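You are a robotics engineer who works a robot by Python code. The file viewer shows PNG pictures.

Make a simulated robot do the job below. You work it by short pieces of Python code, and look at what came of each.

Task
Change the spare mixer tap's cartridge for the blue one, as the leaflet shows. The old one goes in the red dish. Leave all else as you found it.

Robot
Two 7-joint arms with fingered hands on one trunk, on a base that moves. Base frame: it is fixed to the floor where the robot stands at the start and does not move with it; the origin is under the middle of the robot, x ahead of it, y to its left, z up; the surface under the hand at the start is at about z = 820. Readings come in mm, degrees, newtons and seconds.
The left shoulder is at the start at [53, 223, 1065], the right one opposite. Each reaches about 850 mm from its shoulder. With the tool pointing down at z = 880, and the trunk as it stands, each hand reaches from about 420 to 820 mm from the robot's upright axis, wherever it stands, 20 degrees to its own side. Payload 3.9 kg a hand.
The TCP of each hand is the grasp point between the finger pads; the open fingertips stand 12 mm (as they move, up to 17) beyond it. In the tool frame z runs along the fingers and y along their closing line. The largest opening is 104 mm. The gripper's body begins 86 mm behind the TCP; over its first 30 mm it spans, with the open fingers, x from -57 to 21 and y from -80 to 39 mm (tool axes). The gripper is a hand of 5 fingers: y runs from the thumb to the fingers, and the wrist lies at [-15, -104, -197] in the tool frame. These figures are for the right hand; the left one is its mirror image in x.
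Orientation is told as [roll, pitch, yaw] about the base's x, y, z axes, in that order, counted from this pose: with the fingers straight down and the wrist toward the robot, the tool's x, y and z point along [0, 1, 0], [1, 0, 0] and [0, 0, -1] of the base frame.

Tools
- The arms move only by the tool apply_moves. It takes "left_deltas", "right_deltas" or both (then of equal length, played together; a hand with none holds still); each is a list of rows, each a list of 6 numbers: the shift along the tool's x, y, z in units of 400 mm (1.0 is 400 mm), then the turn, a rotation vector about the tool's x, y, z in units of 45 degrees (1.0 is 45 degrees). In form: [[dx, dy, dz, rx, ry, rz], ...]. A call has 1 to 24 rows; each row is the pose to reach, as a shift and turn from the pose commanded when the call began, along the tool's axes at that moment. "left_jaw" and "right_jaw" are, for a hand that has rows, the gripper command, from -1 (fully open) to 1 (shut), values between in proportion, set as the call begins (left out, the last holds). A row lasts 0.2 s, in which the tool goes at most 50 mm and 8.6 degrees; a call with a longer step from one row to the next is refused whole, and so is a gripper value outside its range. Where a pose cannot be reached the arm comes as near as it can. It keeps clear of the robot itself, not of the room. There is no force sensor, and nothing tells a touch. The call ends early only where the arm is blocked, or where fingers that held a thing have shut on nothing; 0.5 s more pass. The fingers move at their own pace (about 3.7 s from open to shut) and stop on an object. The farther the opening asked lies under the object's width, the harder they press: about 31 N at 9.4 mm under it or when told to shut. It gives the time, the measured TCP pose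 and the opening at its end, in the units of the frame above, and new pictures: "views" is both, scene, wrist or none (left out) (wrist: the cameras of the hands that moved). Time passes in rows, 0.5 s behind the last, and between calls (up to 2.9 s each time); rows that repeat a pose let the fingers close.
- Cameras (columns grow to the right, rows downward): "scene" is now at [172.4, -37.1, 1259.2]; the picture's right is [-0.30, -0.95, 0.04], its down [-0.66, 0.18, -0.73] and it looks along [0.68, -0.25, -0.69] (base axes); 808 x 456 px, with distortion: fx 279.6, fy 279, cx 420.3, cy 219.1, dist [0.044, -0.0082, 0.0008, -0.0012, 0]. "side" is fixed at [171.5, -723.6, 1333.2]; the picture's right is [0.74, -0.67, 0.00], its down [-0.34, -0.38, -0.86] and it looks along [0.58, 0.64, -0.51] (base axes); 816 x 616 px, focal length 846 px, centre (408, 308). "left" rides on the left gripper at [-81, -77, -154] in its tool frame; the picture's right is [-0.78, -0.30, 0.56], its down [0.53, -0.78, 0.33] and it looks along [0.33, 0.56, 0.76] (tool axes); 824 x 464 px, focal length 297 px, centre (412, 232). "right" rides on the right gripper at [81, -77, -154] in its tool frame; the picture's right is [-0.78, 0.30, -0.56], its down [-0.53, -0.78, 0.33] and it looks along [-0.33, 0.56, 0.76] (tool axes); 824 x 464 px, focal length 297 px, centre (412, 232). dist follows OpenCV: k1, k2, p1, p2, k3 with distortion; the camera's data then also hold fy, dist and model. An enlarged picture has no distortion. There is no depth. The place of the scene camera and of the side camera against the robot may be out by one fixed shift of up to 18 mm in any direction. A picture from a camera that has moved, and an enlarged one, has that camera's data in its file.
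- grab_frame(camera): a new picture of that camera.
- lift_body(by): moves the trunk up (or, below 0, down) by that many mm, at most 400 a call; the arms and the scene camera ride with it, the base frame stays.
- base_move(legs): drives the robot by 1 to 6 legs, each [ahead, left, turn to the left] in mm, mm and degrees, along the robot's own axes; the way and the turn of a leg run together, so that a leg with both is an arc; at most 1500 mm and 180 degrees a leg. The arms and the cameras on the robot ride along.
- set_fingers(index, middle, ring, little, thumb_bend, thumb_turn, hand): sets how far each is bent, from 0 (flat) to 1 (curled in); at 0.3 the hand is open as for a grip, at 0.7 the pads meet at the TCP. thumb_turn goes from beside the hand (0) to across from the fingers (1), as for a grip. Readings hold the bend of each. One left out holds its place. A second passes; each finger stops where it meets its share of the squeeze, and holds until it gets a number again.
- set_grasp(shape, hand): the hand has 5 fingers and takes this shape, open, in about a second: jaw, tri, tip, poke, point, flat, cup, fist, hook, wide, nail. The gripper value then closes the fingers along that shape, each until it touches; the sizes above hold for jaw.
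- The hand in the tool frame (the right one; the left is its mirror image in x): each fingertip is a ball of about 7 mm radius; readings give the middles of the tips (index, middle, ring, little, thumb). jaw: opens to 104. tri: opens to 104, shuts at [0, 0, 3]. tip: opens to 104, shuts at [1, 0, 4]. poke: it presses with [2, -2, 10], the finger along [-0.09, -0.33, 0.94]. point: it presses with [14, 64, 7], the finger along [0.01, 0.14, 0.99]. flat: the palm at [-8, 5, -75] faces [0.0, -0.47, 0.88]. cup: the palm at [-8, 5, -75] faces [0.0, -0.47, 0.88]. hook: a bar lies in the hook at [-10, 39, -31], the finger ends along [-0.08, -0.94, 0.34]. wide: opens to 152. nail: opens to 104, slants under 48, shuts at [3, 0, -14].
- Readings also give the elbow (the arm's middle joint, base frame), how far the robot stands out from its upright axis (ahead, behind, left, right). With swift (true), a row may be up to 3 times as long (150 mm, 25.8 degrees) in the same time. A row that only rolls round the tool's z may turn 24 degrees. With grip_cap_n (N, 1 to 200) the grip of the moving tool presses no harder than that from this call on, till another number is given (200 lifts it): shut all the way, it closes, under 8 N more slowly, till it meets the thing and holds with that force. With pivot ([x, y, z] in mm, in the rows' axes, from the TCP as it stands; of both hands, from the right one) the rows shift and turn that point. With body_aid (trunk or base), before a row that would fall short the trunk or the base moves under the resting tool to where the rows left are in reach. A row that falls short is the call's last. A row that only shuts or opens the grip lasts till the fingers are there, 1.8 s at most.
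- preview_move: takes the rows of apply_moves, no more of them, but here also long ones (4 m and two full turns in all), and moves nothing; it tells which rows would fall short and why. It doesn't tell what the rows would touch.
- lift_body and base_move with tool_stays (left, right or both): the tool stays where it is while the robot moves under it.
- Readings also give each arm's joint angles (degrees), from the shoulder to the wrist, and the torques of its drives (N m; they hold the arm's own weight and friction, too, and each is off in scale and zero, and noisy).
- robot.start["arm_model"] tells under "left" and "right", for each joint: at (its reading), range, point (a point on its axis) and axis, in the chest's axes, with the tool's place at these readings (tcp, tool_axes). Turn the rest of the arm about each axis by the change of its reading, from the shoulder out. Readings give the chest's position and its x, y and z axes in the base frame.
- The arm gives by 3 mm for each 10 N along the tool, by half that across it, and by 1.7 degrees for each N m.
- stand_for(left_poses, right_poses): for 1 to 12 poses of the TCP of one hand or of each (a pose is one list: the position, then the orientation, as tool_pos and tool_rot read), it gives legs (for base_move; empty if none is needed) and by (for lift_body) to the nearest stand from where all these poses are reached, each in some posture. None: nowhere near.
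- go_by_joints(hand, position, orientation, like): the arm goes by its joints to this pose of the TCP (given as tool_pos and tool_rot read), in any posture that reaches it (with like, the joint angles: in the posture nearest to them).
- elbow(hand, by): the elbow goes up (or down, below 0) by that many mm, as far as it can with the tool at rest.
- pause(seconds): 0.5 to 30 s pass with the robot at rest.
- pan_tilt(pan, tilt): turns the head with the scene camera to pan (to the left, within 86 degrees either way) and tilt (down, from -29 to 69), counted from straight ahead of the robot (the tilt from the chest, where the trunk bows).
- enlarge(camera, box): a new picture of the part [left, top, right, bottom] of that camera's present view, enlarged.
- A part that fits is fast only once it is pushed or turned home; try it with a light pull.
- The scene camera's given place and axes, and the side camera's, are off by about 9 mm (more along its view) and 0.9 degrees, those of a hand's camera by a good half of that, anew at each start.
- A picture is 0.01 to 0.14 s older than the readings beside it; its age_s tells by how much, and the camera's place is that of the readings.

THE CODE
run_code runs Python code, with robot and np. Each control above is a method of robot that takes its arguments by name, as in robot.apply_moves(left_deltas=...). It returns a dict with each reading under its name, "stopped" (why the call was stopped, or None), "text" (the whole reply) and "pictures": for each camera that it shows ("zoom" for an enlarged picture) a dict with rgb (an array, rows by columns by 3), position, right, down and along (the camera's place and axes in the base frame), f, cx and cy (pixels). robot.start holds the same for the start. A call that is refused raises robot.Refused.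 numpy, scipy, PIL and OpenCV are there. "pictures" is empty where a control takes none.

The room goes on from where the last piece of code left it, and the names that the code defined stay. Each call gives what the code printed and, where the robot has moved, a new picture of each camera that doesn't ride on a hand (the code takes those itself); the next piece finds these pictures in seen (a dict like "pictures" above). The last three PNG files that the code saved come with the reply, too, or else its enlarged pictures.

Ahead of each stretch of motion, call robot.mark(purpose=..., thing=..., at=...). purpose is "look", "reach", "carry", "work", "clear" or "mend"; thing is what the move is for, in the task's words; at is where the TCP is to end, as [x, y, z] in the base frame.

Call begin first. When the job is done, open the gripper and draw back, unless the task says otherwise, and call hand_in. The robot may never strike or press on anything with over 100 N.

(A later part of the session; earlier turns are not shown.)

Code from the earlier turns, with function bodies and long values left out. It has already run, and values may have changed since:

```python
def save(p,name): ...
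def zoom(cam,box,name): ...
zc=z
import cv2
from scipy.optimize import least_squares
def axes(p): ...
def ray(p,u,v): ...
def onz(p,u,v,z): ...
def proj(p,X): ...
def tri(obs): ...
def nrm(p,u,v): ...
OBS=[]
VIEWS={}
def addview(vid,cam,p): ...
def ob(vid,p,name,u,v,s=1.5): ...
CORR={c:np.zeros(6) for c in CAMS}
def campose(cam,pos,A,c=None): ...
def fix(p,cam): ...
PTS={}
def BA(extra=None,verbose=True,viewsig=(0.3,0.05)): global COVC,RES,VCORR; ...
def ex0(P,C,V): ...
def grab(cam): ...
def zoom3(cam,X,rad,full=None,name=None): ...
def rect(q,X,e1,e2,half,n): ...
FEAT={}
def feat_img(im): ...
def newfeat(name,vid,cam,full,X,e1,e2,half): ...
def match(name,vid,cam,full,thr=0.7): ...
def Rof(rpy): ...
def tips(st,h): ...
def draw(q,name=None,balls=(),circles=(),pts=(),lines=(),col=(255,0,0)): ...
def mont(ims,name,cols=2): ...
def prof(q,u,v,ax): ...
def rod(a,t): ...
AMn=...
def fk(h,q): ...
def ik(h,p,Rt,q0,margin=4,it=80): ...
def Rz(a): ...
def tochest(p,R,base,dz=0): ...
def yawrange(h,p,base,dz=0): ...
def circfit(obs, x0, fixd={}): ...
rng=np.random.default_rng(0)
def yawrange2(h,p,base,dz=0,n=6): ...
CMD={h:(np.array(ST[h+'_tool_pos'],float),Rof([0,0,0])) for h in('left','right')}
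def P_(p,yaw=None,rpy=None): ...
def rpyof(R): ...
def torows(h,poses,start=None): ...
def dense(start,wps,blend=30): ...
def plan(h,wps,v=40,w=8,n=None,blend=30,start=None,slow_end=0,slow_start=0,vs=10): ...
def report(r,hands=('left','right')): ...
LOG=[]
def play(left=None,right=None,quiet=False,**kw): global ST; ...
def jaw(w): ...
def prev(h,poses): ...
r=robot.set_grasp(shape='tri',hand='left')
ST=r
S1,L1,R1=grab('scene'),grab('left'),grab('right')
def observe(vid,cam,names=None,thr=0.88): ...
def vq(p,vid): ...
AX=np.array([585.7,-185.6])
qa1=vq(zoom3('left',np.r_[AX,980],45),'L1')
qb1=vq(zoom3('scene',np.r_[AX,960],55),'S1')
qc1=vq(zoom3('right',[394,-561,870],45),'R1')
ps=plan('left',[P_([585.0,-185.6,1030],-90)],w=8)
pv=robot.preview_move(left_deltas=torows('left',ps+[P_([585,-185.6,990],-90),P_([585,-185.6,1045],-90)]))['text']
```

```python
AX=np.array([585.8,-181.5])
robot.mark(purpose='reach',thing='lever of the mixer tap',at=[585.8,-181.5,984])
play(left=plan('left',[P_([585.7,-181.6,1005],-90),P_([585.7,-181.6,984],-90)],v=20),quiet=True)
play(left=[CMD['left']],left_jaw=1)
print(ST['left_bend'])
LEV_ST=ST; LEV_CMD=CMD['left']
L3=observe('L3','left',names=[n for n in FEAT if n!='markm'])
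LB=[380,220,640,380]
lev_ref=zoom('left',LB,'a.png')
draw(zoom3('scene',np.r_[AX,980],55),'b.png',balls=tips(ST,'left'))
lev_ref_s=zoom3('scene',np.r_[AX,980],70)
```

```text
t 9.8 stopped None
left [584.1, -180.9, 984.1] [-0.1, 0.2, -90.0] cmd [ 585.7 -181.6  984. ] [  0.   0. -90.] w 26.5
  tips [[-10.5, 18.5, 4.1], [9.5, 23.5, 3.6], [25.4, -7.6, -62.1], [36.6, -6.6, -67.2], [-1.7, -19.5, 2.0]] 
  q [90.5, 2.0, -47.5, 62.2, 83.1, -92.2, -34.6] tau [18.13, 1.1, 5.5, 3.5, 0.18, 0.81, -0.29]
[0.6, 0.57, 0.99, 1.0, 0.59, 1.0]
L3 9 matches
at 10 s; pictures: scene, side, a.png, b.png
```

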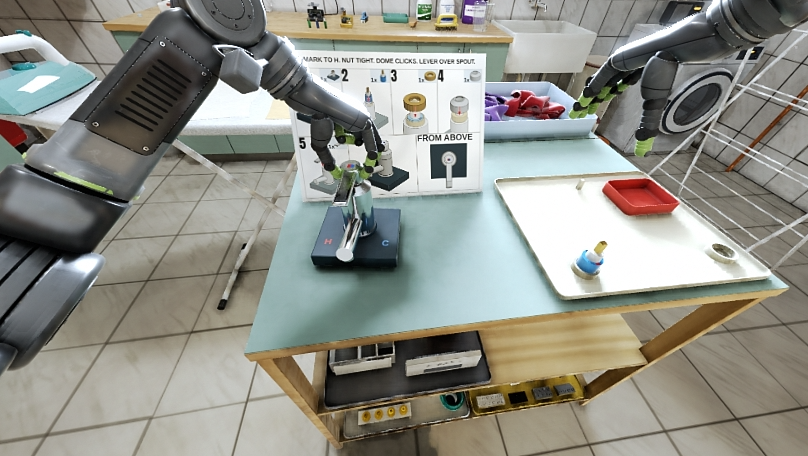

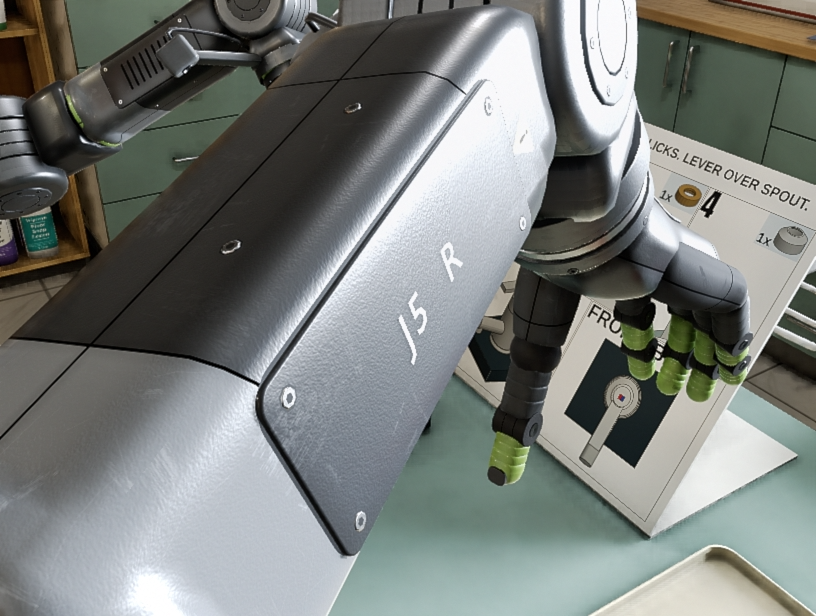

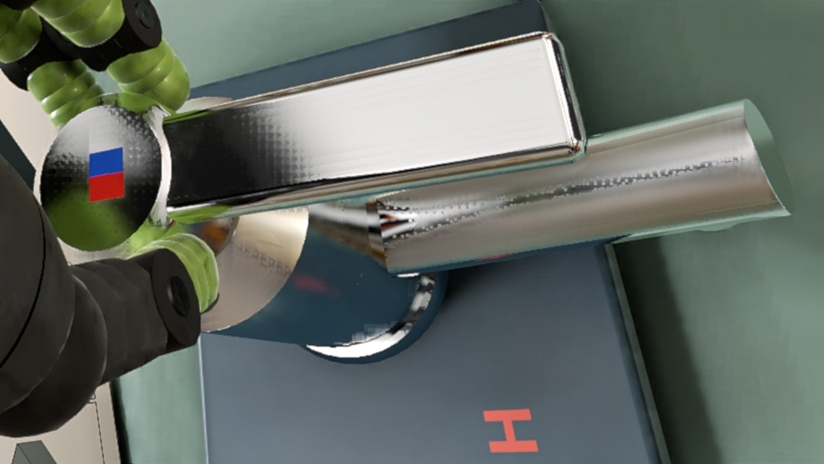

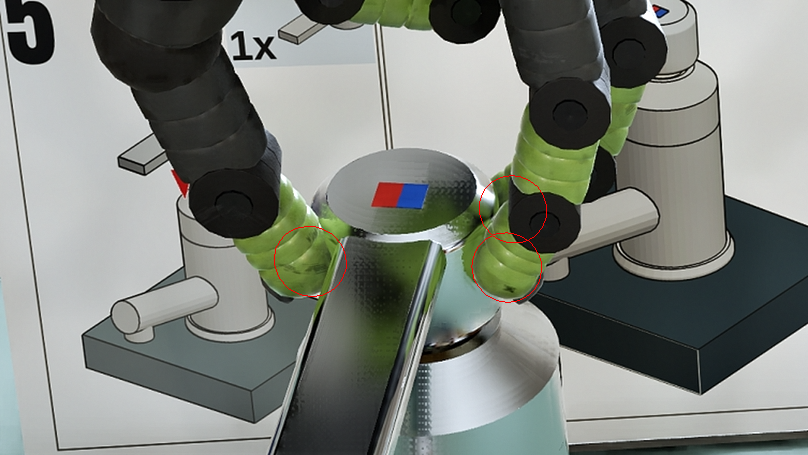

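```python
def locate(cam,names=None,thr=0.88,sig=(1.0,0.12),verbose=True):
    """true pose of this camera from the mapped features; returns a function that corrects its pictures"""
    full=grab(cam); k=len(OBS)
    for n in (names or [n for n in FEAT if n in PTS and n not in MOVING]): match(n,'tmp',cam,full,thr)
    O=OBS[k:]; del OBS[k:]
    pos=np.array(full['position'],float);A=axes(full)
    def f(x):
        o,Ax=campose(cam,pos,A,CORR[cam]+x); r=[]
        for _,n,xy,s in O:
            c=Ax@(PTS[n]-o); r+=list((c[:2]/c[2]-xy)/s)
        return np.r_[r,x/np.array([sig[0]]*3+[sig[1]]*3)]
    s=least_squares(f,np.zeros(6),loss='soft_l1',f_scale=2); o,Ax=campose(cam,pos,A,CORR[cam]+s.x)
    if verbose: print(cam,'located by',len(O),'shift',o-fix(full,cam)['position'],'rot',np.round(s.x[3:],2).tolist(),'rms',round(float(np.sqrt(np.mean(s.fun**2))),2))
    def g(p):
        q=dict(p); q['position']=o; q['right'],q['down'],q['along']=Ax; return q
    return g
MOVING={'markm'}
def shift_of(a,b,box):
    x0,y0,x1,y1=box; A=cv2.cvtColor(np.asarray(a['rgb']).astype(np.uint8),cv2.COLOR_RGB2GRAY).astype(np.float32)[y0:y1,x0:x1]; B=cv2.cvtColor(np.asarray(b['rgb']).astype(np.uint8),cv2.COLOR_RGB2GRAY).astype(np.float32)[y0:y1,x0:x1]
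    return cv2.phaseCorrelate(A,B,cv2.createHanningWindow(A.shape[::-1],cv2.CV_32F))
def tapcheck():
    full=grab('scene'); k=len(OBS); r={n:match(n,'tmp','scene',full) for n in('Hm','Cm','f23','f22','f18')}; del OBS[k:]
    print('tap check',{n:(None if v is None else [round(x,1) for x in v[1]]) for n,v in r.items()})
gL3=locate('left'); tapcheck()
robot.mark(purpose='work',thing='lever: pull it off the stem',at=[585.7,-181.6,1030])
play(left=plan('left',[P_([585.7,-181.6,996],-90)],v=4))
tapcheck()
lev1=zoom('left',LB,'a.png')
draw(zoom3('scene',np.r_[AX,980],55),'b.png')
```

```text
left located by 9 shift [-1.  -0.3 -0.1] rot [0.03, -0.03, 0.06] rms 0.35
tap check {'Hm': [0.3, 0.1], 'Cm': [0.2, 0.0], 'f23': [0.2, 0.0], 'f22': [0.2, 0.0], 'f18': None}
t 10.9 stopped None
left [582.5, -180.9, 995.2] [-0.3, 0.3, -90.2] cmd [ 585.7 -181.6  996. ] [  0.   0. -90.] w 24.4
  tips [[-9.8, 19.7, 4.7], [10.7, 25.7, 4.0], [26.1, -4.0, -65.8], [36.9, -4.9, -70.5], [0.1, -20.3, 2.2]] 
  q [91.9, 1.6, -47.1, 61.1, 83.6, -93.1, -34.5] tau [19.39, 0.28, 5.99, 3.3, 0.02, 1.13, -0.3]
tap check {'Hm': [0.2, 0.1], 'Cm': [0.2, 0.1], 'f23': [0.1, 0.1], 'f22': [0.2, 0.1], 'f18': None}
at 11 s; pictures: scene, side, a.png, b.png
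```

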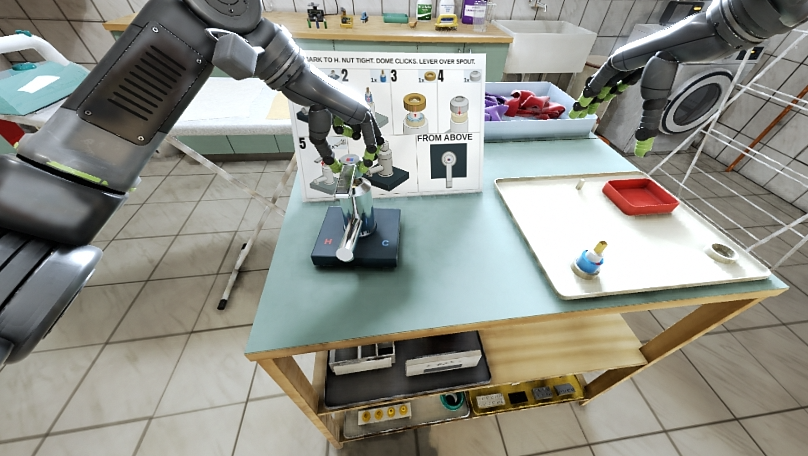

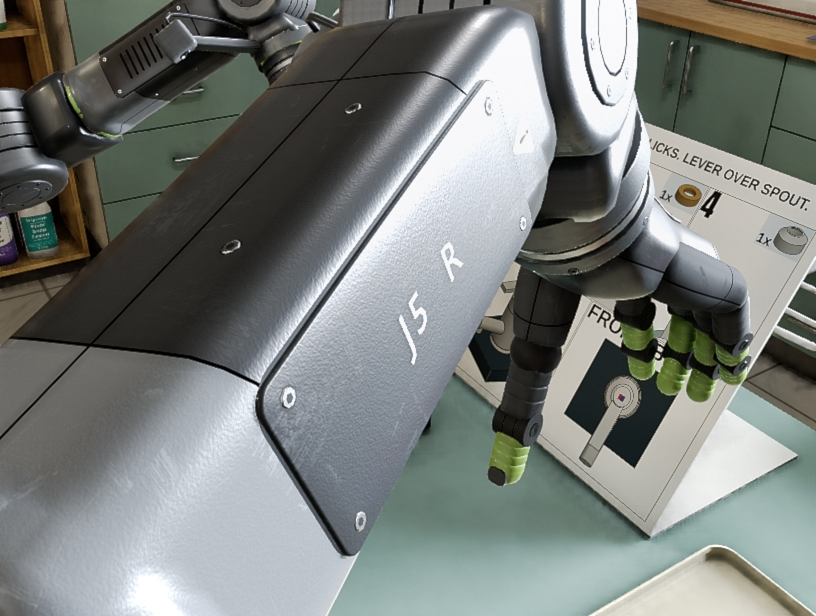

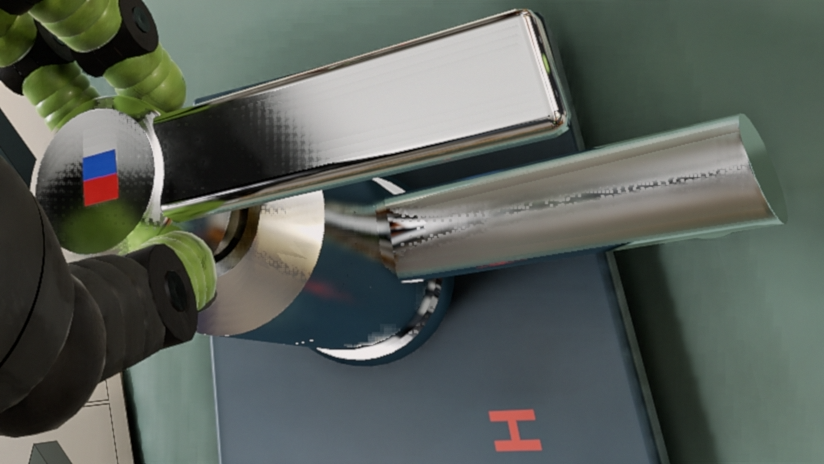

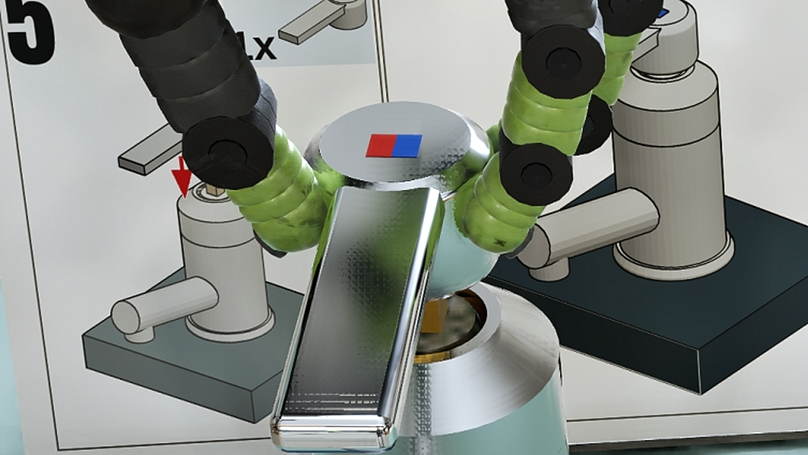

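```python
OBS[:]=[o for o in OBS]
BA(ex0,viewsig=(0.8,0.07))
print({v:np.round(VIEWS[v][2].T@c[:3],2).tolist() for v,c in VCORR.items()})
for n in ['Cm','Hm','mark','markm']: print(n,PTS.get(n))
gL=locate('left'); gS=locate('scene')
def toolpose(h,g,st=None,full=None):
    st=st or ST; full=full or grab(h); q0=fix(full,h); q=g(full)
    dR=axes(q).T@axes(q0); R=Rof(st[h+'_tool_rot']); p=np.array(st[h+'_tool_pos'])
    return q['position']+dR@(p-q0['position']),dR@R
p,R=toolpose('left',gL); print('tool',p,rpyof(R))
qs_=gS(zoom3('scene',np.r_[AX,980],55)); ql_=gL(lev1)
print('mark',tri([(qs_,394,146),(ql_,100,178)]))
print('tipL',tri([(qs_,277,419),(ql_,557,121)]),'tipR',tri([(qs_,390,421),(ql_,524,12)]))
qr_=vq(lev_ref,'L3'); qb1=vq(qb1,'S1')
print('ref mark',tri([(qb1,388,105),(qr_,107,175)]))
print('ref tipL',tri([(qb1,250,417),(qr_,575,146)]),'tipR',tri([(qb1,362,421),(qr_,546,35)]))
draw(gL(zoom3('left',np.r_[AX,992],32)),'a.png',balls=p+np.array(ST['left_fingertips'])@R.T)
print(ST['left_bend'])
```

```text
cost 25.403573426971093 n 188
scene [8.97, 15.61, 7.03, -0.38, 0.57, 0.32] +- [1.36, 2.22, 2.15, 0.12, 0.15, 0.14]
side [-2.89, 3.32, 9.2, -0.01, 0.66, -0.51] +- [2.78, 2.77, 3.47, 0.12, 0.2, 0.15]
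left [-2.49, 2.61, 7.83, -0.32, -0.25, 0.15] +- [1.43, 1.02, 1.93, 0.12, 0.1, 0.15]
right [1.25, -2.7, -6.48, -0.56, -0.58, 0.27] +- [1.8, 1.64, 2.08, 0.14, 0.12, 0.15]
outliers []
{'S0': [-0.12, -0.28, 0.0], 'D0': [0.01, 0.03, -0.03], 'L0': [-0.13, 0.02, 0.29], 'R0': [-0.92, 0.38, -0.29], 'S1': [0.03, 0.14, -0.0], 'L1': [-0.06, 0.14, -0.2], 'R1': [0.96, -0.27, 0.59], 'L2': [0.65, -0.15, -0.27], 'S2': [0.06, 0.11, -0.07], 'L3': [-0.47, -0.12, -0.03]}
Cm [ 533.2 -218.6  853.3]
Hm [ 566.  -120.6  853.3]
mark [ 584.  -181.2  993.3]
markm [ 584.6 -181.   993.2]
left located by 8 shift [-0.   0.3  0.4] rot [-0.04, 0.01, 0.03] rms 0.16
scene located by 20 shift [ 0.   0.2 -0. ] rot [0.0, -0.0, 0.0] rms 0.16
tool [ 582.5 -180.5  995.5] [ -0.3   0.3 -90.2]
mark (array([ 586.2, -181.3, 1004. ]), [0.0, 0.0])
tipL (array([ 508.3, -149.3, 1001.3]), [0.4, 0.4]) tipR (array([ 502.9, -167.7, 1001. ]), [0.5, 0.5])
ref mark (array([ 585.4, -181.4,  992.4]), [0.0, 0.0])
ref tipL (array([ 508.8, -146. ,  984.8]), [0.1, 0.1]) tipR (array([ 502.7, -163.9,  985. ]), [0.1, 0.1])
[0.61, 0.57, 1.0, 1.0, 0.59, 1.0]
at 11 s; pictures: a.png
```

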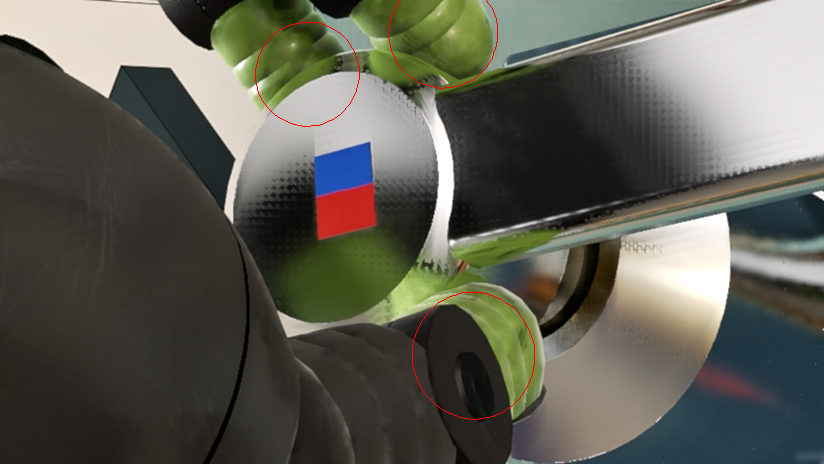

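```python
for r in LOG: print(r['time'],r['left_tool_pos'],r['left_tool_rot'],r['left_joint torques'],r['left_fingertips'][0],r['left_fingertips'][1],r['left_fingertips'][4],r['chest position'])
def fkbase(h,st):
    x,R,P,A=fk(h,st[h+'_joint angles']); C=np.array(st['chest axes']).T
    return C@x+st['chest position'],C@R,P@C.T+st['chest position'],A@C.T
def force(h,a,b):
    x,R,P,A=fkbase(h,b); J=np.c_[np.cross(A,x-P)/1000,A[:,2]]
    sg=np.array([.5,.4,.4,.2,.06,.06,.05]); d=np.array(b[h+'_joint torques'])-a[h+'_joint torques']
    F=np.linalg.lstsq(J/sg[:,None],d/sg,rcond=None)[0]; cov=np.linalg.inv((J/sg[:,None]).T@(J/sg[:,None]))
    return 'hand pushes (N, Nm z)',np.round(F,2).tolist(),'+-',np.round(np.sqrt(np.diag(cov)),2).tolist()
for r in LOG: print(fkbase('left',r)[0],force('left',LOG[1],r))
```

```text
5.8 [584.9, -185.8, 1029.7] [-0.1, 0.2, -90.3] [16.96, 0.82, 4.85, 3.51, 0.35, 0.56, -0.13] [-8.7, 36.5, 3.4] [9.5, 36.1, 3.8] [-0.2, -37.6, 3.5] [44.6, -112.7, 1070.9]
7.7 [583.9, -181.8, 985.3] [-0.1, 0.2, -90.0] [16.62, 0.06, 5.57, 4.21, 0.46, 0.46, -0.17] [-8.7, 36.5, 3.4] [9.5, 36.1, 3.8] [-0.2, -37.6, 3.5] [44.5, -112.4, 1070.9]
9.8 [584.1, -180.9, 984.1] [-0.1, 0.2, -90.0] [18.13, 1.1, 5.5, 3.5, 0.18, 0.81, -0.29] [-10.5, 18.5, 4.1] [9.5, 23.5, 3.6] [-1.7, -19.5, 2.0] [44.3, -112.6, 1070.9]
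10.9 [582.5, -180.9, 995.2] [-0.3, 0.3, -90.2] [19.39, 0.28, 5.99, 3.3, 0.02, 1.13, -0.3] [-9.8, 19.7, 4.7] [10.7, 25.7, 4.0] [0.1, -20.3, 2.2] [44.1, -112.5, 1070.9]
[ 582.6 -185.6 1031.7] ('hand pushes (N, Nm z)', [0.64, 0.05, -0.27, 0.09], '+-', [0.29, 0.44, 0.71, 0.06])
[ 582.6 -180.2  987.1] ('hand pushes (N, Nm z)', [0.0, 0.0, 0.0, 0.0], '+-', [0.28, 0.44, 0.7, 0.06])
[ 581.3 -180.5  985.8] ('hand pushes (N, Nm z)', [2.39, 0.31, 1.35, -0.05], '+-', [0.29, 0.44, 0.7, 0.06])
[ 581.  -179.9  997.3] ('hand pushes (N, Nm z)', [3.73, -0.25, 2.4, -0.02], '+-', [0.29, 0.44, 0.7, 0.06])
at 11 s; pictures: none, as the robot has not moved
```

```python
robot.mark(purpose='mend',thing='lever: centre the grip on its hub',at=[588.3,-181.8,984])
play(left=plan('left',[P_([585.7,-181.6,987],-90)],v=8),quiet=True)
play(left=[CMD['left']]*2+plan('left',[P_([589.6,-182.0,985],-90)],v=3),left_jaw=jaw(46))
gL=locate('left'); p,R=toolpose('left',gL); print('tool',p,rpyof(R)); gS=locate('scene')
qa=gL(zoom3('left',np.r_[AX,985],36)); draw(qa,'a.png',balls=p+np.array(ST['left_fingertips'])@R.T)
qb=gS(zoom3('scene',np.r_[AX,980],55)); draw(qb,'b.png',balls=p+np.array(ST['left_fingertips'])@R.T)
```

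```text
t 13.5 stopped None
left [587.7, -180.7, 986.7] [-0.1, 0.3, -90.1] cmd [ 589.6 -182.   985. ] [  0.   0. -90.] w 46.5
  tips [[-9.0, 30.2, 3.8], [8.8, 29.9, 4.0], [25.5, -6.0, -56.0], [35.9, -8.2, -62.9], [-0.2, -31.3, 3.8]] 
  q [91.1, 1.5, -47.3, 60.3, 83.0, -92.3, -35.7] tau [18.1, 0.02, 4.7, 4.45, 0.4, 0.63, -0.15]
left located by 9 shift [ 0.   1.1 -0.8] rot [-0.05, 0.01, -0.08] rms 0.4
tool [ 587.7 -179.5  985.8] [ -0.1   0.3 -90. ]
scene located by 18 shift [ 0.   0.1 -0. ] rot [-0.0, -0.01, 0.0] rms 0.15
at 14 s; pictures: scene, side, a.png, b.png
```

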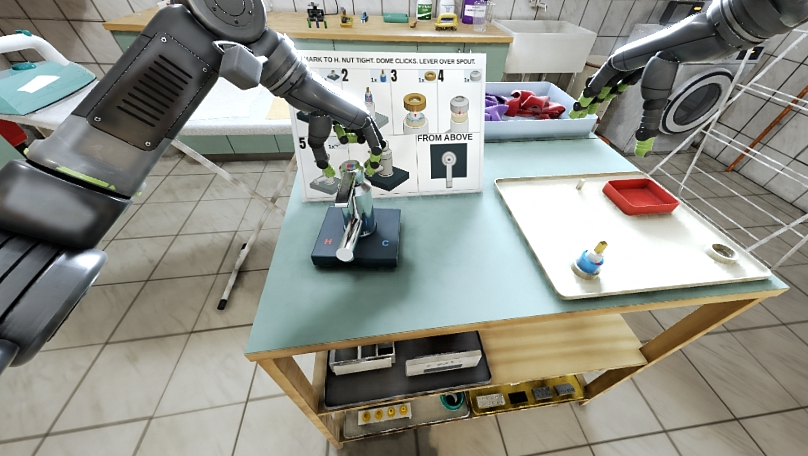

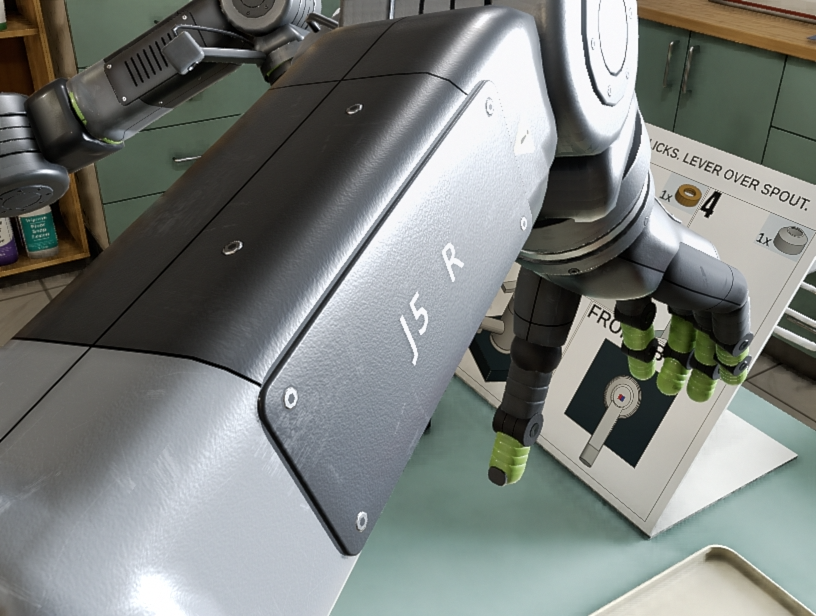

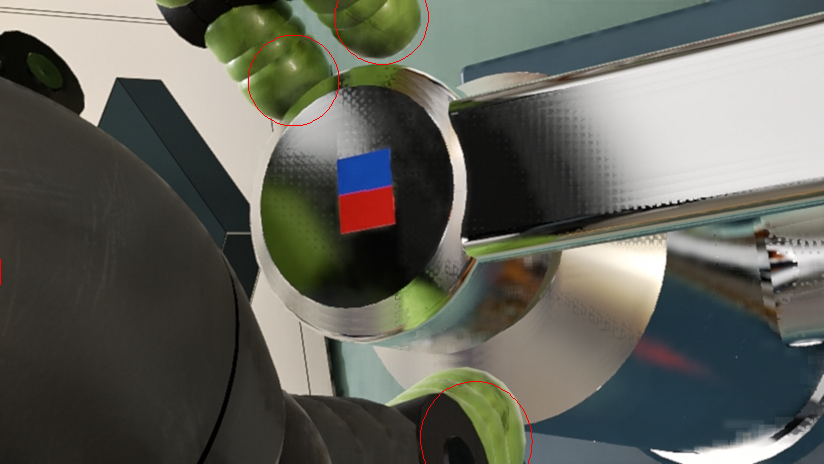

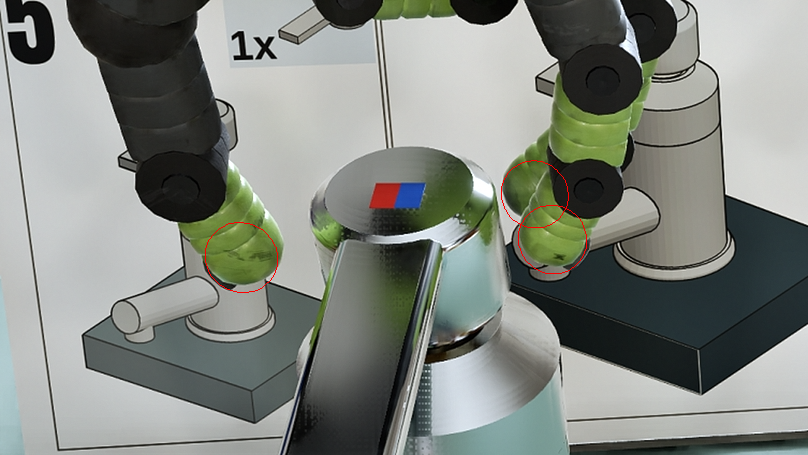

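```python
print('mark now',tri([(qa,367,190),(qb,397,196)]))
FREE=ST
robot.mark(purpose='work',thing='lever: pull it off the stem',at=[587.5,-181.6,1025])
play(left=[P_([589.2,-183.0,983.3],-90)],left_jaw=1,grip_cap_n=22,quiet=True)
print(ST['left_gripper_width'])
play(left=[CMD['left']]*3)
print(force('left',FREE,ST))
gL3=locate('left'); p,R=toolpose('left',gL3); print('tool',p,rpyof(R)); LEV_POSE=(p,R)
lev_ref=zoom('left',LB,'a.png'); LEV_CMD=CMD['left']
play(left=plan('left',[P_([589.2,-183.0,1022],-90)],v=6))
tapcheck()
lev1=zoom('left',LB,'b.png')
gL=locate('left'); p,R=toolpose('left',gL); print('tool',p,rpyof(R)); gS=locate('scene')
qb=gS(zoom3('scene',np.r_[AX,1000],55)); draw(qb,'c.png')
```

```text
mark now (array([ 584.6, -180.2,  993.5]), [0.1, 0.1])
32.9
t 15.4 stopped None
left [588.0, -183.2, 984.4] [-0.1, 0.1, -90.3] cmd [ 589.2 -183.   983.3] [  0.   0. -90.] w 29.7
  tips [[-8.6, 21.1, 4.1], [8.9, 22.2, 4.3], [26.0, -6.0, -62.8], [36.5, -6.9, -67.7], [-0.2, -24.6, 3.1]] 
  q [90.9, 1.4, -47.4, 60.5, 82.8, -92.1, -35.6] tau [18.0, -0.59, 4.81, 3.81, 0.37, 0.5, -0.23]
('hand pushes (N, Nm z)', [0.05, 0.05, -1.09, -0.08], '+-', [0.29, 0.44, 0.7, 0.06])
left located by 9 shift [-0.3  0.1 -0.3] rot [-0.05, -0.02, -0.04] rms 0.29
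tool [ 587.8 -182.9  984.1] [ -0.1   0.1 -90.2]
t 17.2 stopped None
left [588.6, -182.9, 1022.5] [-0.2, 0.2, -90.2] cmd [ 589.2 -183.  1022. ] [  0.   0. -90.] w 28.2
  tips [[-8.2, 20.4, 4.1], [9.9, 21.5, 4.6], [25.0, -4.8, -66.4], [37.0, -5.5, -70.9], [-0.6, -22.8, 3.2]] 
  q [95.6, -0.2, -45.8, 56.6, 84.0, -94.7, -35.5] tau [18.21, -0.42, 4.88, 3.93, 0.52, 0.54, -0.11]
tap check {'Hm': [0.3, 0.0], 'Cm': [0.2, 0.0], 'f23': [0.2, -0.0], 'f22': [0.3, 0.0], 'f18': [0.2, -0.0]}
left located by 7 shift [-0.8  0.4 -1. ] rot [-0.0, 0.06, -0.01] rms 0.34
tool [ 587.7 -182.4 1021.4] [ -0.2   0.2 -90.2]
scene located by 19 shift [ 0.1  0.2 -0.1] rot [0.0, 0.0, -0.0] rms 0.16
at 17 s; pictures: scene, side, a.png, b.png, c.png
```

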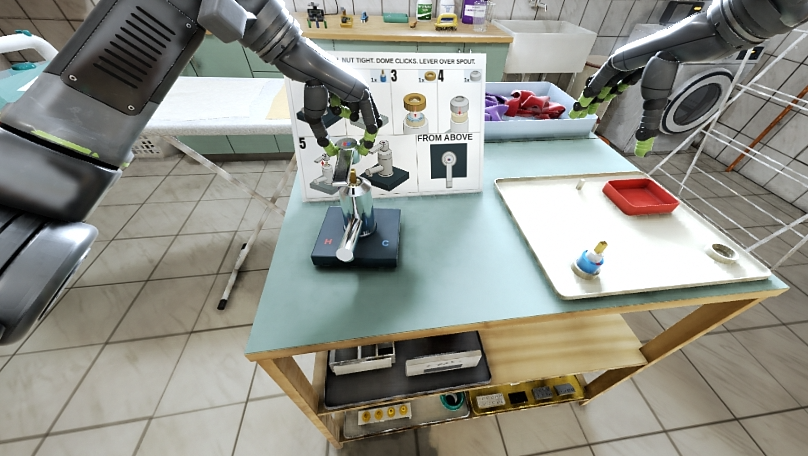

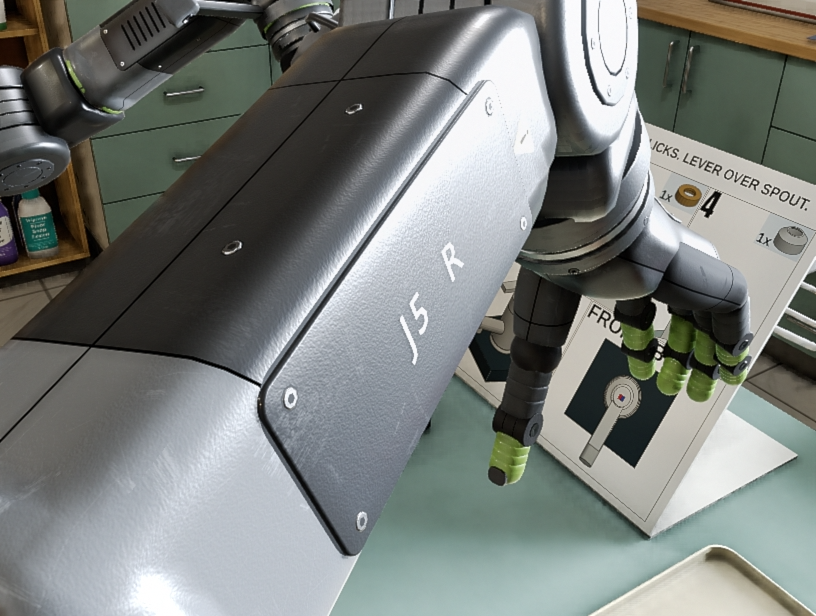

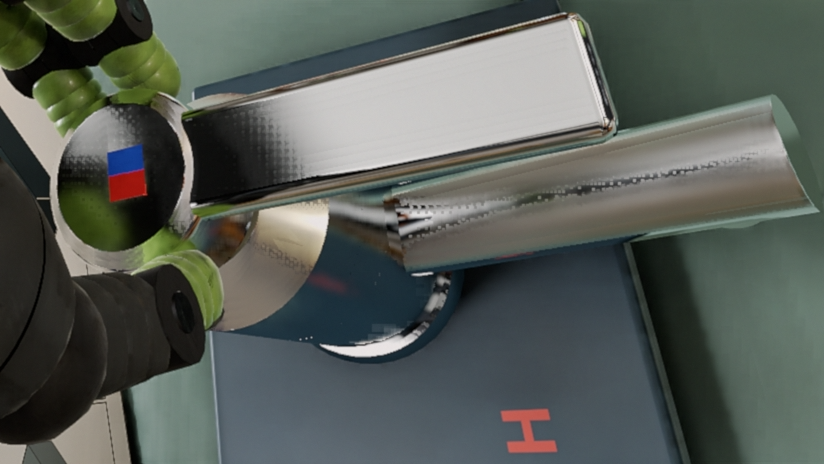

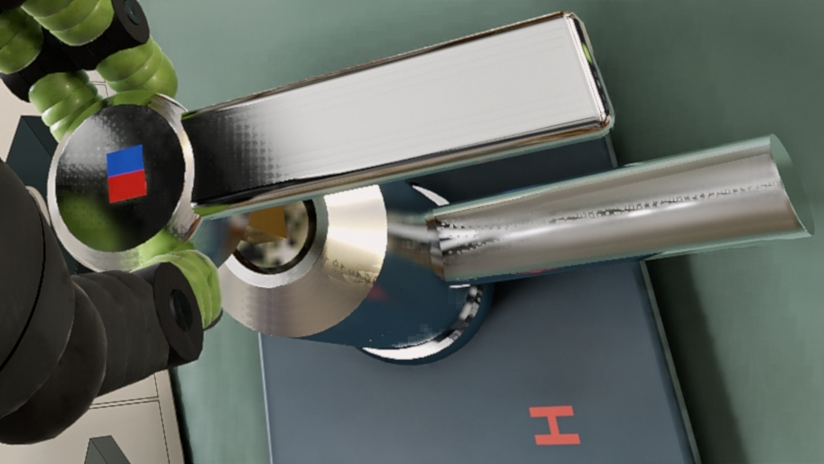

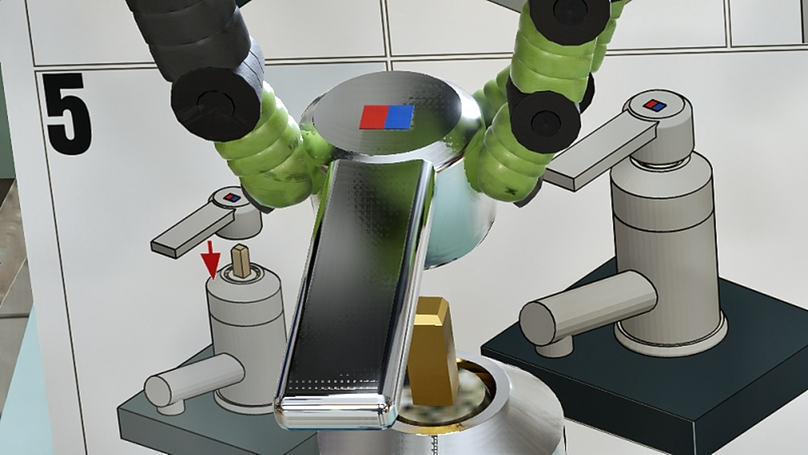

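```python
def campred(h,pose):
    p,R=pose; s=-1 if h=='left' else 1
    A=np.array([[-0.777,0.297*s,-0.556*s],[-0.534*s,-0.777,0.332],[-0.334*s,0.555,0.762]])
    return fix(dict(position=p+R@np.array([81*s,-77,-154.]),right=R@A[0],down=R@A[1],along=R@A[2],f=297.1,cx=412,cy=232),h)
AX=np.array([586.3,-181.5])
for c in [([570,55,1000],-75),([570,55,1000],-90),([590,55,990],-80)]:
    q=campred('left',P_(*c)); print(c,q['position'],proj(q,[np.r_[AX,z] for z in(930,980,1040)]+[PTS['Hm']]).round().tolist())
LPARK=P_([585,55,995],-78)
robot.mark(purpose='carry',thing='lever: hold it aside',at=[585,55,995])
ps=plan('left',[P_([589,-170,1035],-90),P_([587,-90,1030],-86),LPARK],v=40)
pv=robot.preview_move(left_deltas=torows('left',ps))['text']; print(pv)
if 'every row' in pv:
    play(left=ps)
    MOVING.add('markm'); FIXED=[n for n in FEAT if n not in MOVING]
    L4=observe('L4','left',names=FIXED); save(L4,'a.png')
    lev2=zoom('left',LB,'b.png')
    gL=locate('left'); qa=gL(zoom3('left',np.r_[AX,950],50)); draw(qa,'c.png')
    prev('right',[P_(np.r_[AX,1030],10),P_(np.r_[AX,950],10),P_(np.r_[AX,950],-70),P_(np.r_[AX,950],10),P_(np.r_[AX,950],120)])
    prev('right',[P_(np.r_[AX,1030],50),P_(np.r_[AX,950],50),P_(np.r_[AX,950],-70),P_(np.r_[AX,950],10),P_(np.r_[AX,950],120)])
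```

```text
([570, 55, 1000], -75) [ 478.4  107.  1148.6] [[420.0, 101.0], [393.0, 70.0], [352.0, 19.0], [472.0, 168.0]]
([570, 55, 1000], -90) [ 494.9  128.9 1148.6] [[380.0, 134.0], [351.0, 108.0], [306.0, 68.0], [440.0, 186.0]]
([590, 55, 990], -80) [ 503.2  114.8 1138.6] [[414.0, 96.0], [387.0, 63.0], [343.0, 10.0], [471.0, 162.0]]
every row is in reach
left fingertips at the last pose, as now bent (base frame): [[580.0, 34.0, 992.0], [598.0, 36.0, 992.0], [607.0, 66.0, 1062.0], [619.0, 69.0, 1067.0], [579.0, 78.0, 993.0]]
t 19.2 stopped None
left [582.5, 54.0, 996.2] [0.0, -0.2, -78.3] cmd [585.  55. 995.] [  0.   0. -78.] w 27.8
  tips [[-9.2, 21.1, 4.1], [9.4, 22.6, 3.9], [25.0, -4.8, -66.4], [37.0, -5.5, -70.9], [1.0, -22.7, 3.3]] 
  q [85.7, 33.4, -41.3, 79.4, 93.1, -98.0, -34.4] tau [17.08, 0.67, 5.38, 2.41, 0.39, 0.56, -0.05]
L4 16 matches
left located by 16 shift [-0.6 -0.4 -0.6] rot [-0.02, -0.04, -0.08] rms 0.31
right hand would fall short: row 1, 2, 3, 4, 5 (row 1: joint 2 at its end (1 is at the shoulder); short by 19.0 mm and 1.0 degrees; another posture of the arm reaches the last pose; with body_aid the robot looks for a place from which the rows are in reach)
right fingertips at the last pose, as now bent (base frame): [[551.0, -133.0, 947.0], [565.0, -123.0, 946.0], [580.0, -115.0, 950.0], [594.0, -109.0, 969.0], [614.0, -231.0, 948.0]]
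right hand would fall short: row 3, 4, 5 (row 3: joint 1, 2 at its end (1 is at the shoulder); short by 1.0 mm and 85.0 degrees; another posture of the arm reaches the last pose; with body_aid the robot looks for a place from which the rows are in reach)
right fingertips at the last pose, as now bent (base frame): [[551.0, -133.0, 947.0], [565.0, -123.0, 946.0], [580.0, -115.0, 950.0], [594.0, -109.0, 969.0], [614.0, -231.0, 948.0]]
at 19 s; pictures: scene, side, a.png, b.png, c.png
```

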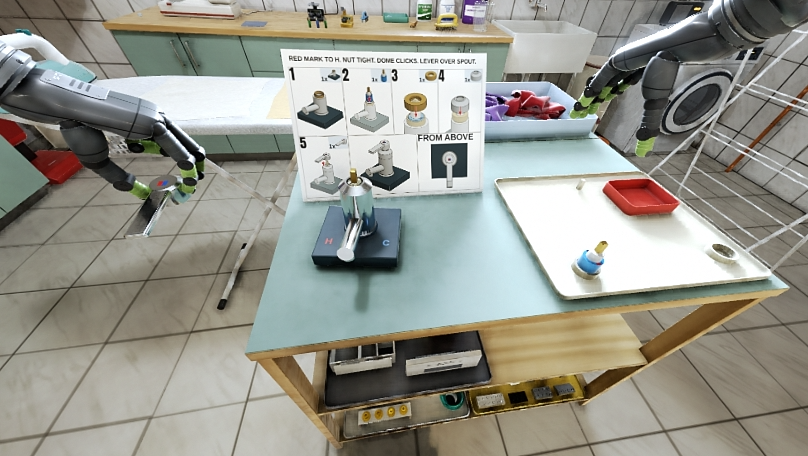

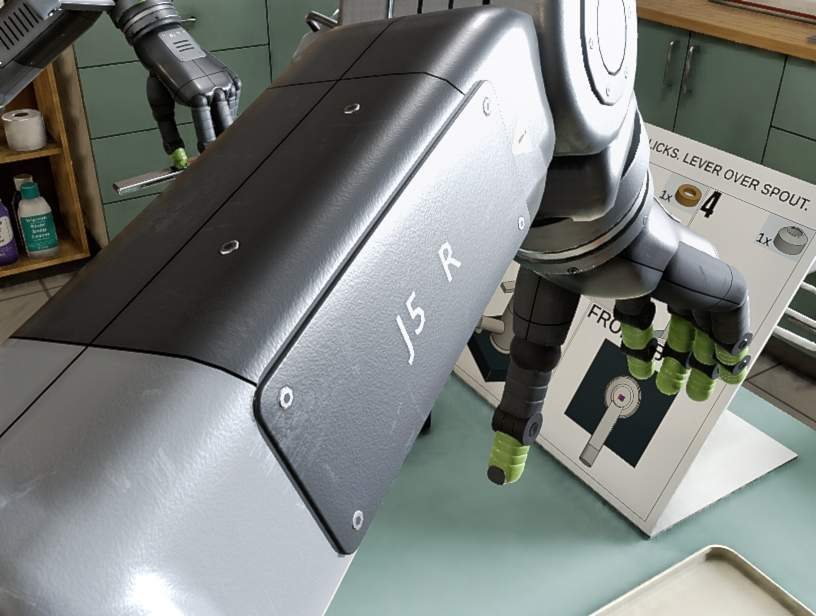

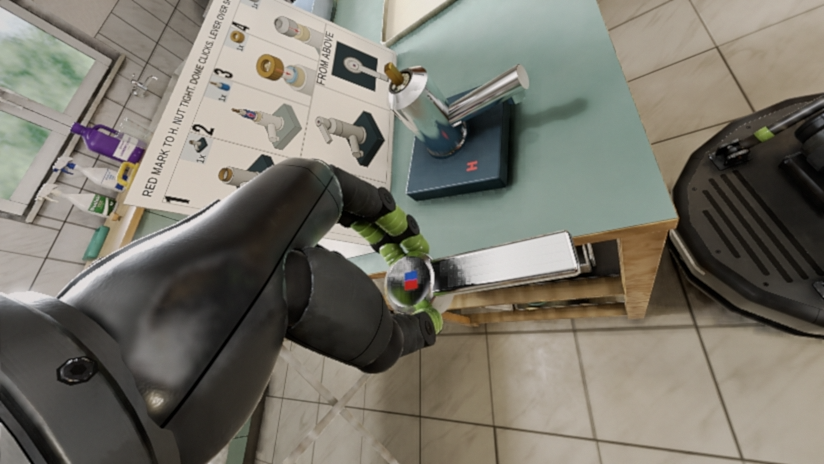

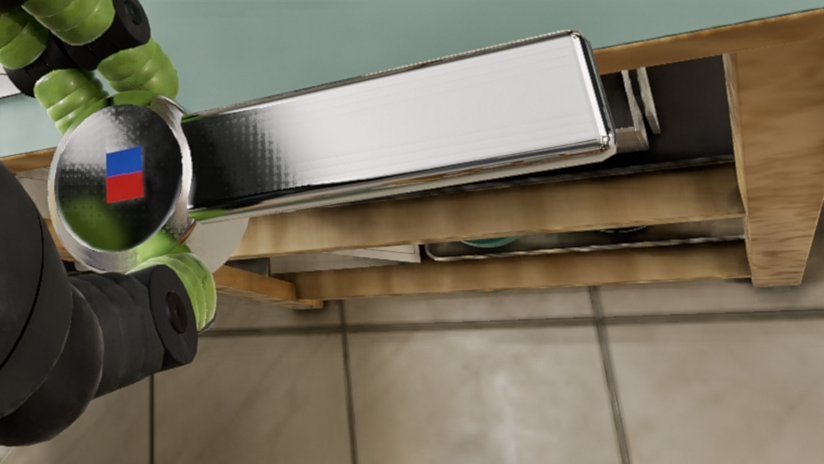

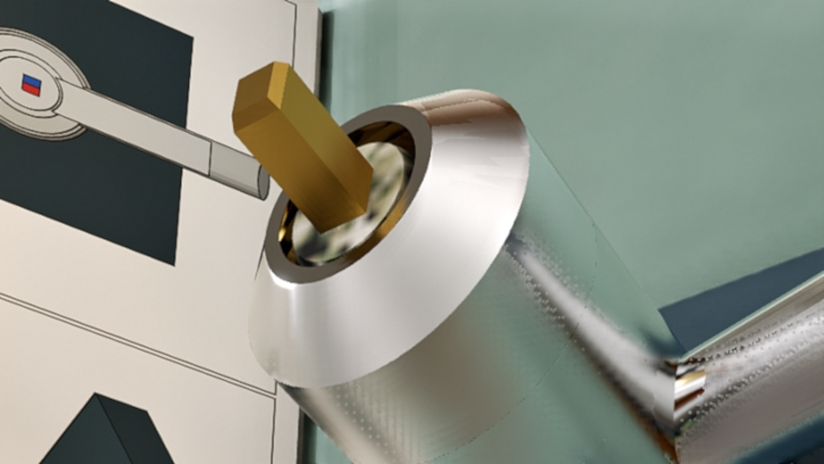

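```python
S4=observe('S4','scene',names=FIXED)
qs4=zoom3('scene',np.r_[AX,955],45); draw(qs4,'a.png')
BA(ex0,viewsig=(0.8,0.07)); qs4=vq(qs4,'S4'); qa=vq(qa,'L4')
ql4=vq(zoom3('left',np.r_[AX,935],45),'L4'); draw(ql4,'b.png')
def tochest2(p,R,st=None):
    st=st or ST; C=np.array(st['chest axes']).T; return C.T@(np.array(p)-st['chest position']),C.T@R
sols=[]
for k in range(80):
    q,ok=ik('right',*tochest2(np.r_[AX,1040],Rof([0,0,60])),rng.uniform(AMn['right']['rg'][:,0],AMn['right']['rg'][:,1]),margin=8)
    if ok and q[5]<0 and q[0]>30: sols.append(np.r_[q,fk('right',q)[2][3]])
sols=sorted(sols,key=lambda s:s[-1])
for s in sols: print(s)
```

```text
S4 27 matches
cost 27.46132240688156 n 231
scene [8.71, 15.56, 6.78, -0.39, 0.6, 0.34] +- [1.22, 2.04, 1.99, 0.11, 0.12, 0.12]
side [-3.34, 3.27, 8.73, -0.02, 0.71, -0.47] +- [2.45, 2.63, 2.75, 0.11, 0.17, 0.13]
left [-2.45, 2.6, 7.93, -0.3, -0.25, 0.16] +- [1.42, 1.0, 1.9, 0.1, 0.09, 0.13]
right [1.26, -2.6, -6.63, -0.58, -0.56, 0.3] +- [1.71, 1.47, 2.05, 0.13, 0.11, 0.13]
outliers []
[  84.2   13.6  -27.3   83.2   66.  -106.9  -10.1  359.2 -289.2  -13.5]
[  84.5   14.3  -28.4   83.2   67.  -106.1   -9.8  358.4 -292.9  -11.5]
[  84.7   14.6  -28.9   83.2   67.5 -105.7   -9.6  358.1 -294.6  -10.4]
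[  86.8   17.9  -34.1   83.2   72.2 -101.8   -8.1  354.  -311.3    0.5]
[  88.8   20.5  -38.6   83.2   76.   -98.5   -7.2  349.9 -324.2   10.7]
[  91.6   23.4  -44.4   83.4   80.5  -94.4   -6.3  343.9 -338.7   24.2]
[  93.7   25.2  -48.4   83.2   83.5  -91.6   -5.9  339.6 -347.1   34.4]
[  99.5   29.   -58.8   83.2   90.8  -84.7   -5.6  327.3 -365.    60.3]
[ 117.7   33.7  -88.1   83.2  110.2  -67.5   -8.9  289.  -386.   134. ]
[ 121.2   33.6  -93.5   83.2  114.   -64.6  -10.2  281.5 -385.8  147.5]
[ 129.2   32.5 -106.1   83.3  123.8  -58.1  -14.2  263.6 -380.8  178.4]
[ 138.3   29.  -121.1   83.2  137.8  -51.2  -21.6  241.7 -364.9  214.7]
[ 139.5   28.4 -123.2   83.2  140.   -50.3  -22.9  238.6 -361.8  219.6]
[ 146.4   23.2 -136.    83.2  156.   -45.6  -32.9  219.3 -337.   249. ]
at 19 s; pictures: a.png, b.png
```

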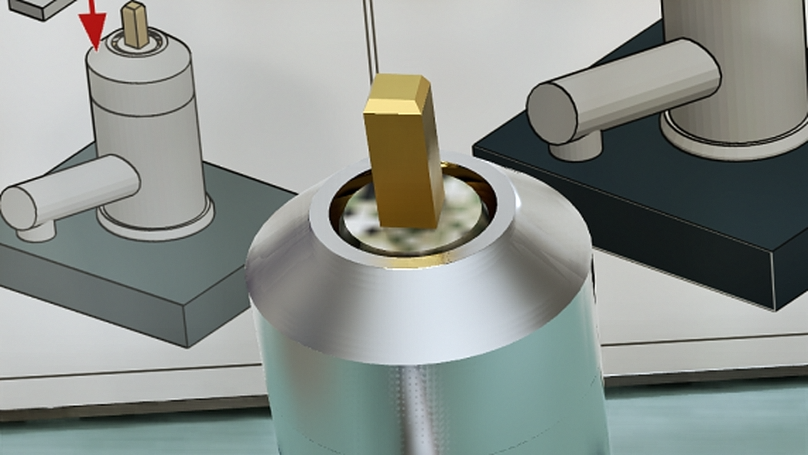

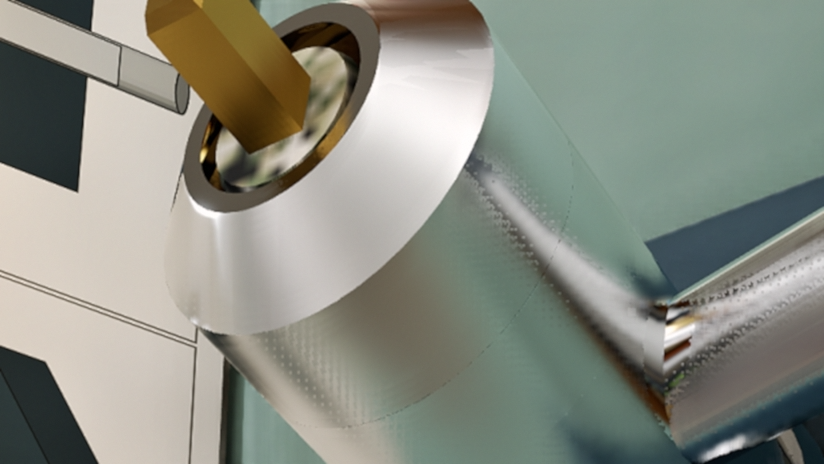

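```python
print('dome top',circfit([(qs4,[(309,212),(320,243),(360,263),(410,268),(470,256),(505,232),(516,205),(500,173),(330,178)]),(qa,[(265,245),(275,275),(300,283),(350,266),(400,221),(428,165),(431,130),(415,107),(380,107)])],[586,-181,965,16]))
print('shoulder',circfit([(qs4,[(246,278),(260,313),(310,350),(410,365),(520,341),(575,298),(592,255)]),(qa,[(529,160),(515,225),(460,302),(380,365),(305,388),(262,368),(249,330),(510,104)])],[586,-181,953,27]))
print('seam',circfit([(qs4,[(280,420),(320,447),(560,426),(590,395)]),(ql4,[(574,180),(555,255),(500,335),(430,395),(345,428)])],[586,-181,933,27.5],{3:27.5}))
print('stem top',tri([(qs4,398,87),(qa,255,87)]))
print('stem corner FL base',tri([(qs4,379,226),(qa,367,212)]),'FR',tri([(qs4,436,228),(qa,373,169)]))
print('stem corner FL top',tri([(qs4,363,112),(qa,279,107)]),'FR',tri([(qs4,421,113),(qa,289,65)]))
def jpath(q0,q1,n=11):
    C=np.array(ST['chest axes']).T
    for t in np.linspace(0,1,n):
        x,R,P,A=fk('right',np.array(q0)*(1-t)+np.array(q1)*t); print(C@x+ST['chest position'],rpyof(C@R),'elbow',C@P[3]+ST['chest position'])
jpath(ST['right_joint angles'],[99.5,29,-58.8,83.2,90.8,-84.7,-5.6])
```

```text
dome top (array([ 587.1, -182.3,  961.4,   16.4]), 0.25)
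shoulder (array([ 587. , -182.4,  951.4,   27.9]), 0.5)
seam (array([ 586.8, -182.5,  929.8,   27.5]), 0.84)
stem top (array([ 587.6, -182.6,  984. ]), [0.1, 0.1])
stem corner FL base (array([ 584.6, -176.4,  960.6]), [0.0, 0.0]) FR (array([ 582.2, -185.1,  960.4]), [0.1, 0.1])
stem corner FL top (array([ 584.8, -176.6,  982.5]), [0.1, 0.1]) FR (array([ 582.3, -185.1,  982.1]), [0.1, 0.1])
[ 465.2 -531.7 1071.7] [ 0.   0.  -0.1] elbow [  86.1 -638.2 1179.8]
[ 465.7 -553.1 1051.8] [ 6.1 -0.9 -0.9] elbow [  82.8 -651.5 1134.5]
[ 474.  -557.2 1027.5] [11.8 -1.4  0.5] elbow [  92.8 -657.9 1090.2]
[ 490.3 -543.9 1004. ] [16.7 -2.   3.8] elbow [ 115.1 -657.2 1050.6]
[ 512.4 -514.5  986.1] [20.3 -2.8  9. ] elbow [ 147.9 -649.3 1019.2]
[ 536.9 -471.5  976.7] [22.2 -4.  15.8] elbow [ 188.2 -634.6  998.6]
[ 559.7 -418.3  976.9] [22.  -5.2 23.9] elbow [ 232.7 -613.3  990.5]
[ 577.4 -358.8  985.8] [19.5 -6.  32.9] elbow [ 277.5 -586.   995.7]
[ 587.8 -297.1 1001.1] [14.8 -5.7 42.4] elbow [ 318.7 -553.4 1013.6]
[ 590.4 -236.9 1020. ] [ 8.1 -3.8 51.7] elbow [ 352.9 -516.1 1042.6]
[ 586.3 -181.5 1040. ] [-0. -0. 60.] elbow [ 377.3 -475.2 1080.2]
at 19 s; pictures: none, as the robot has not moved
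```

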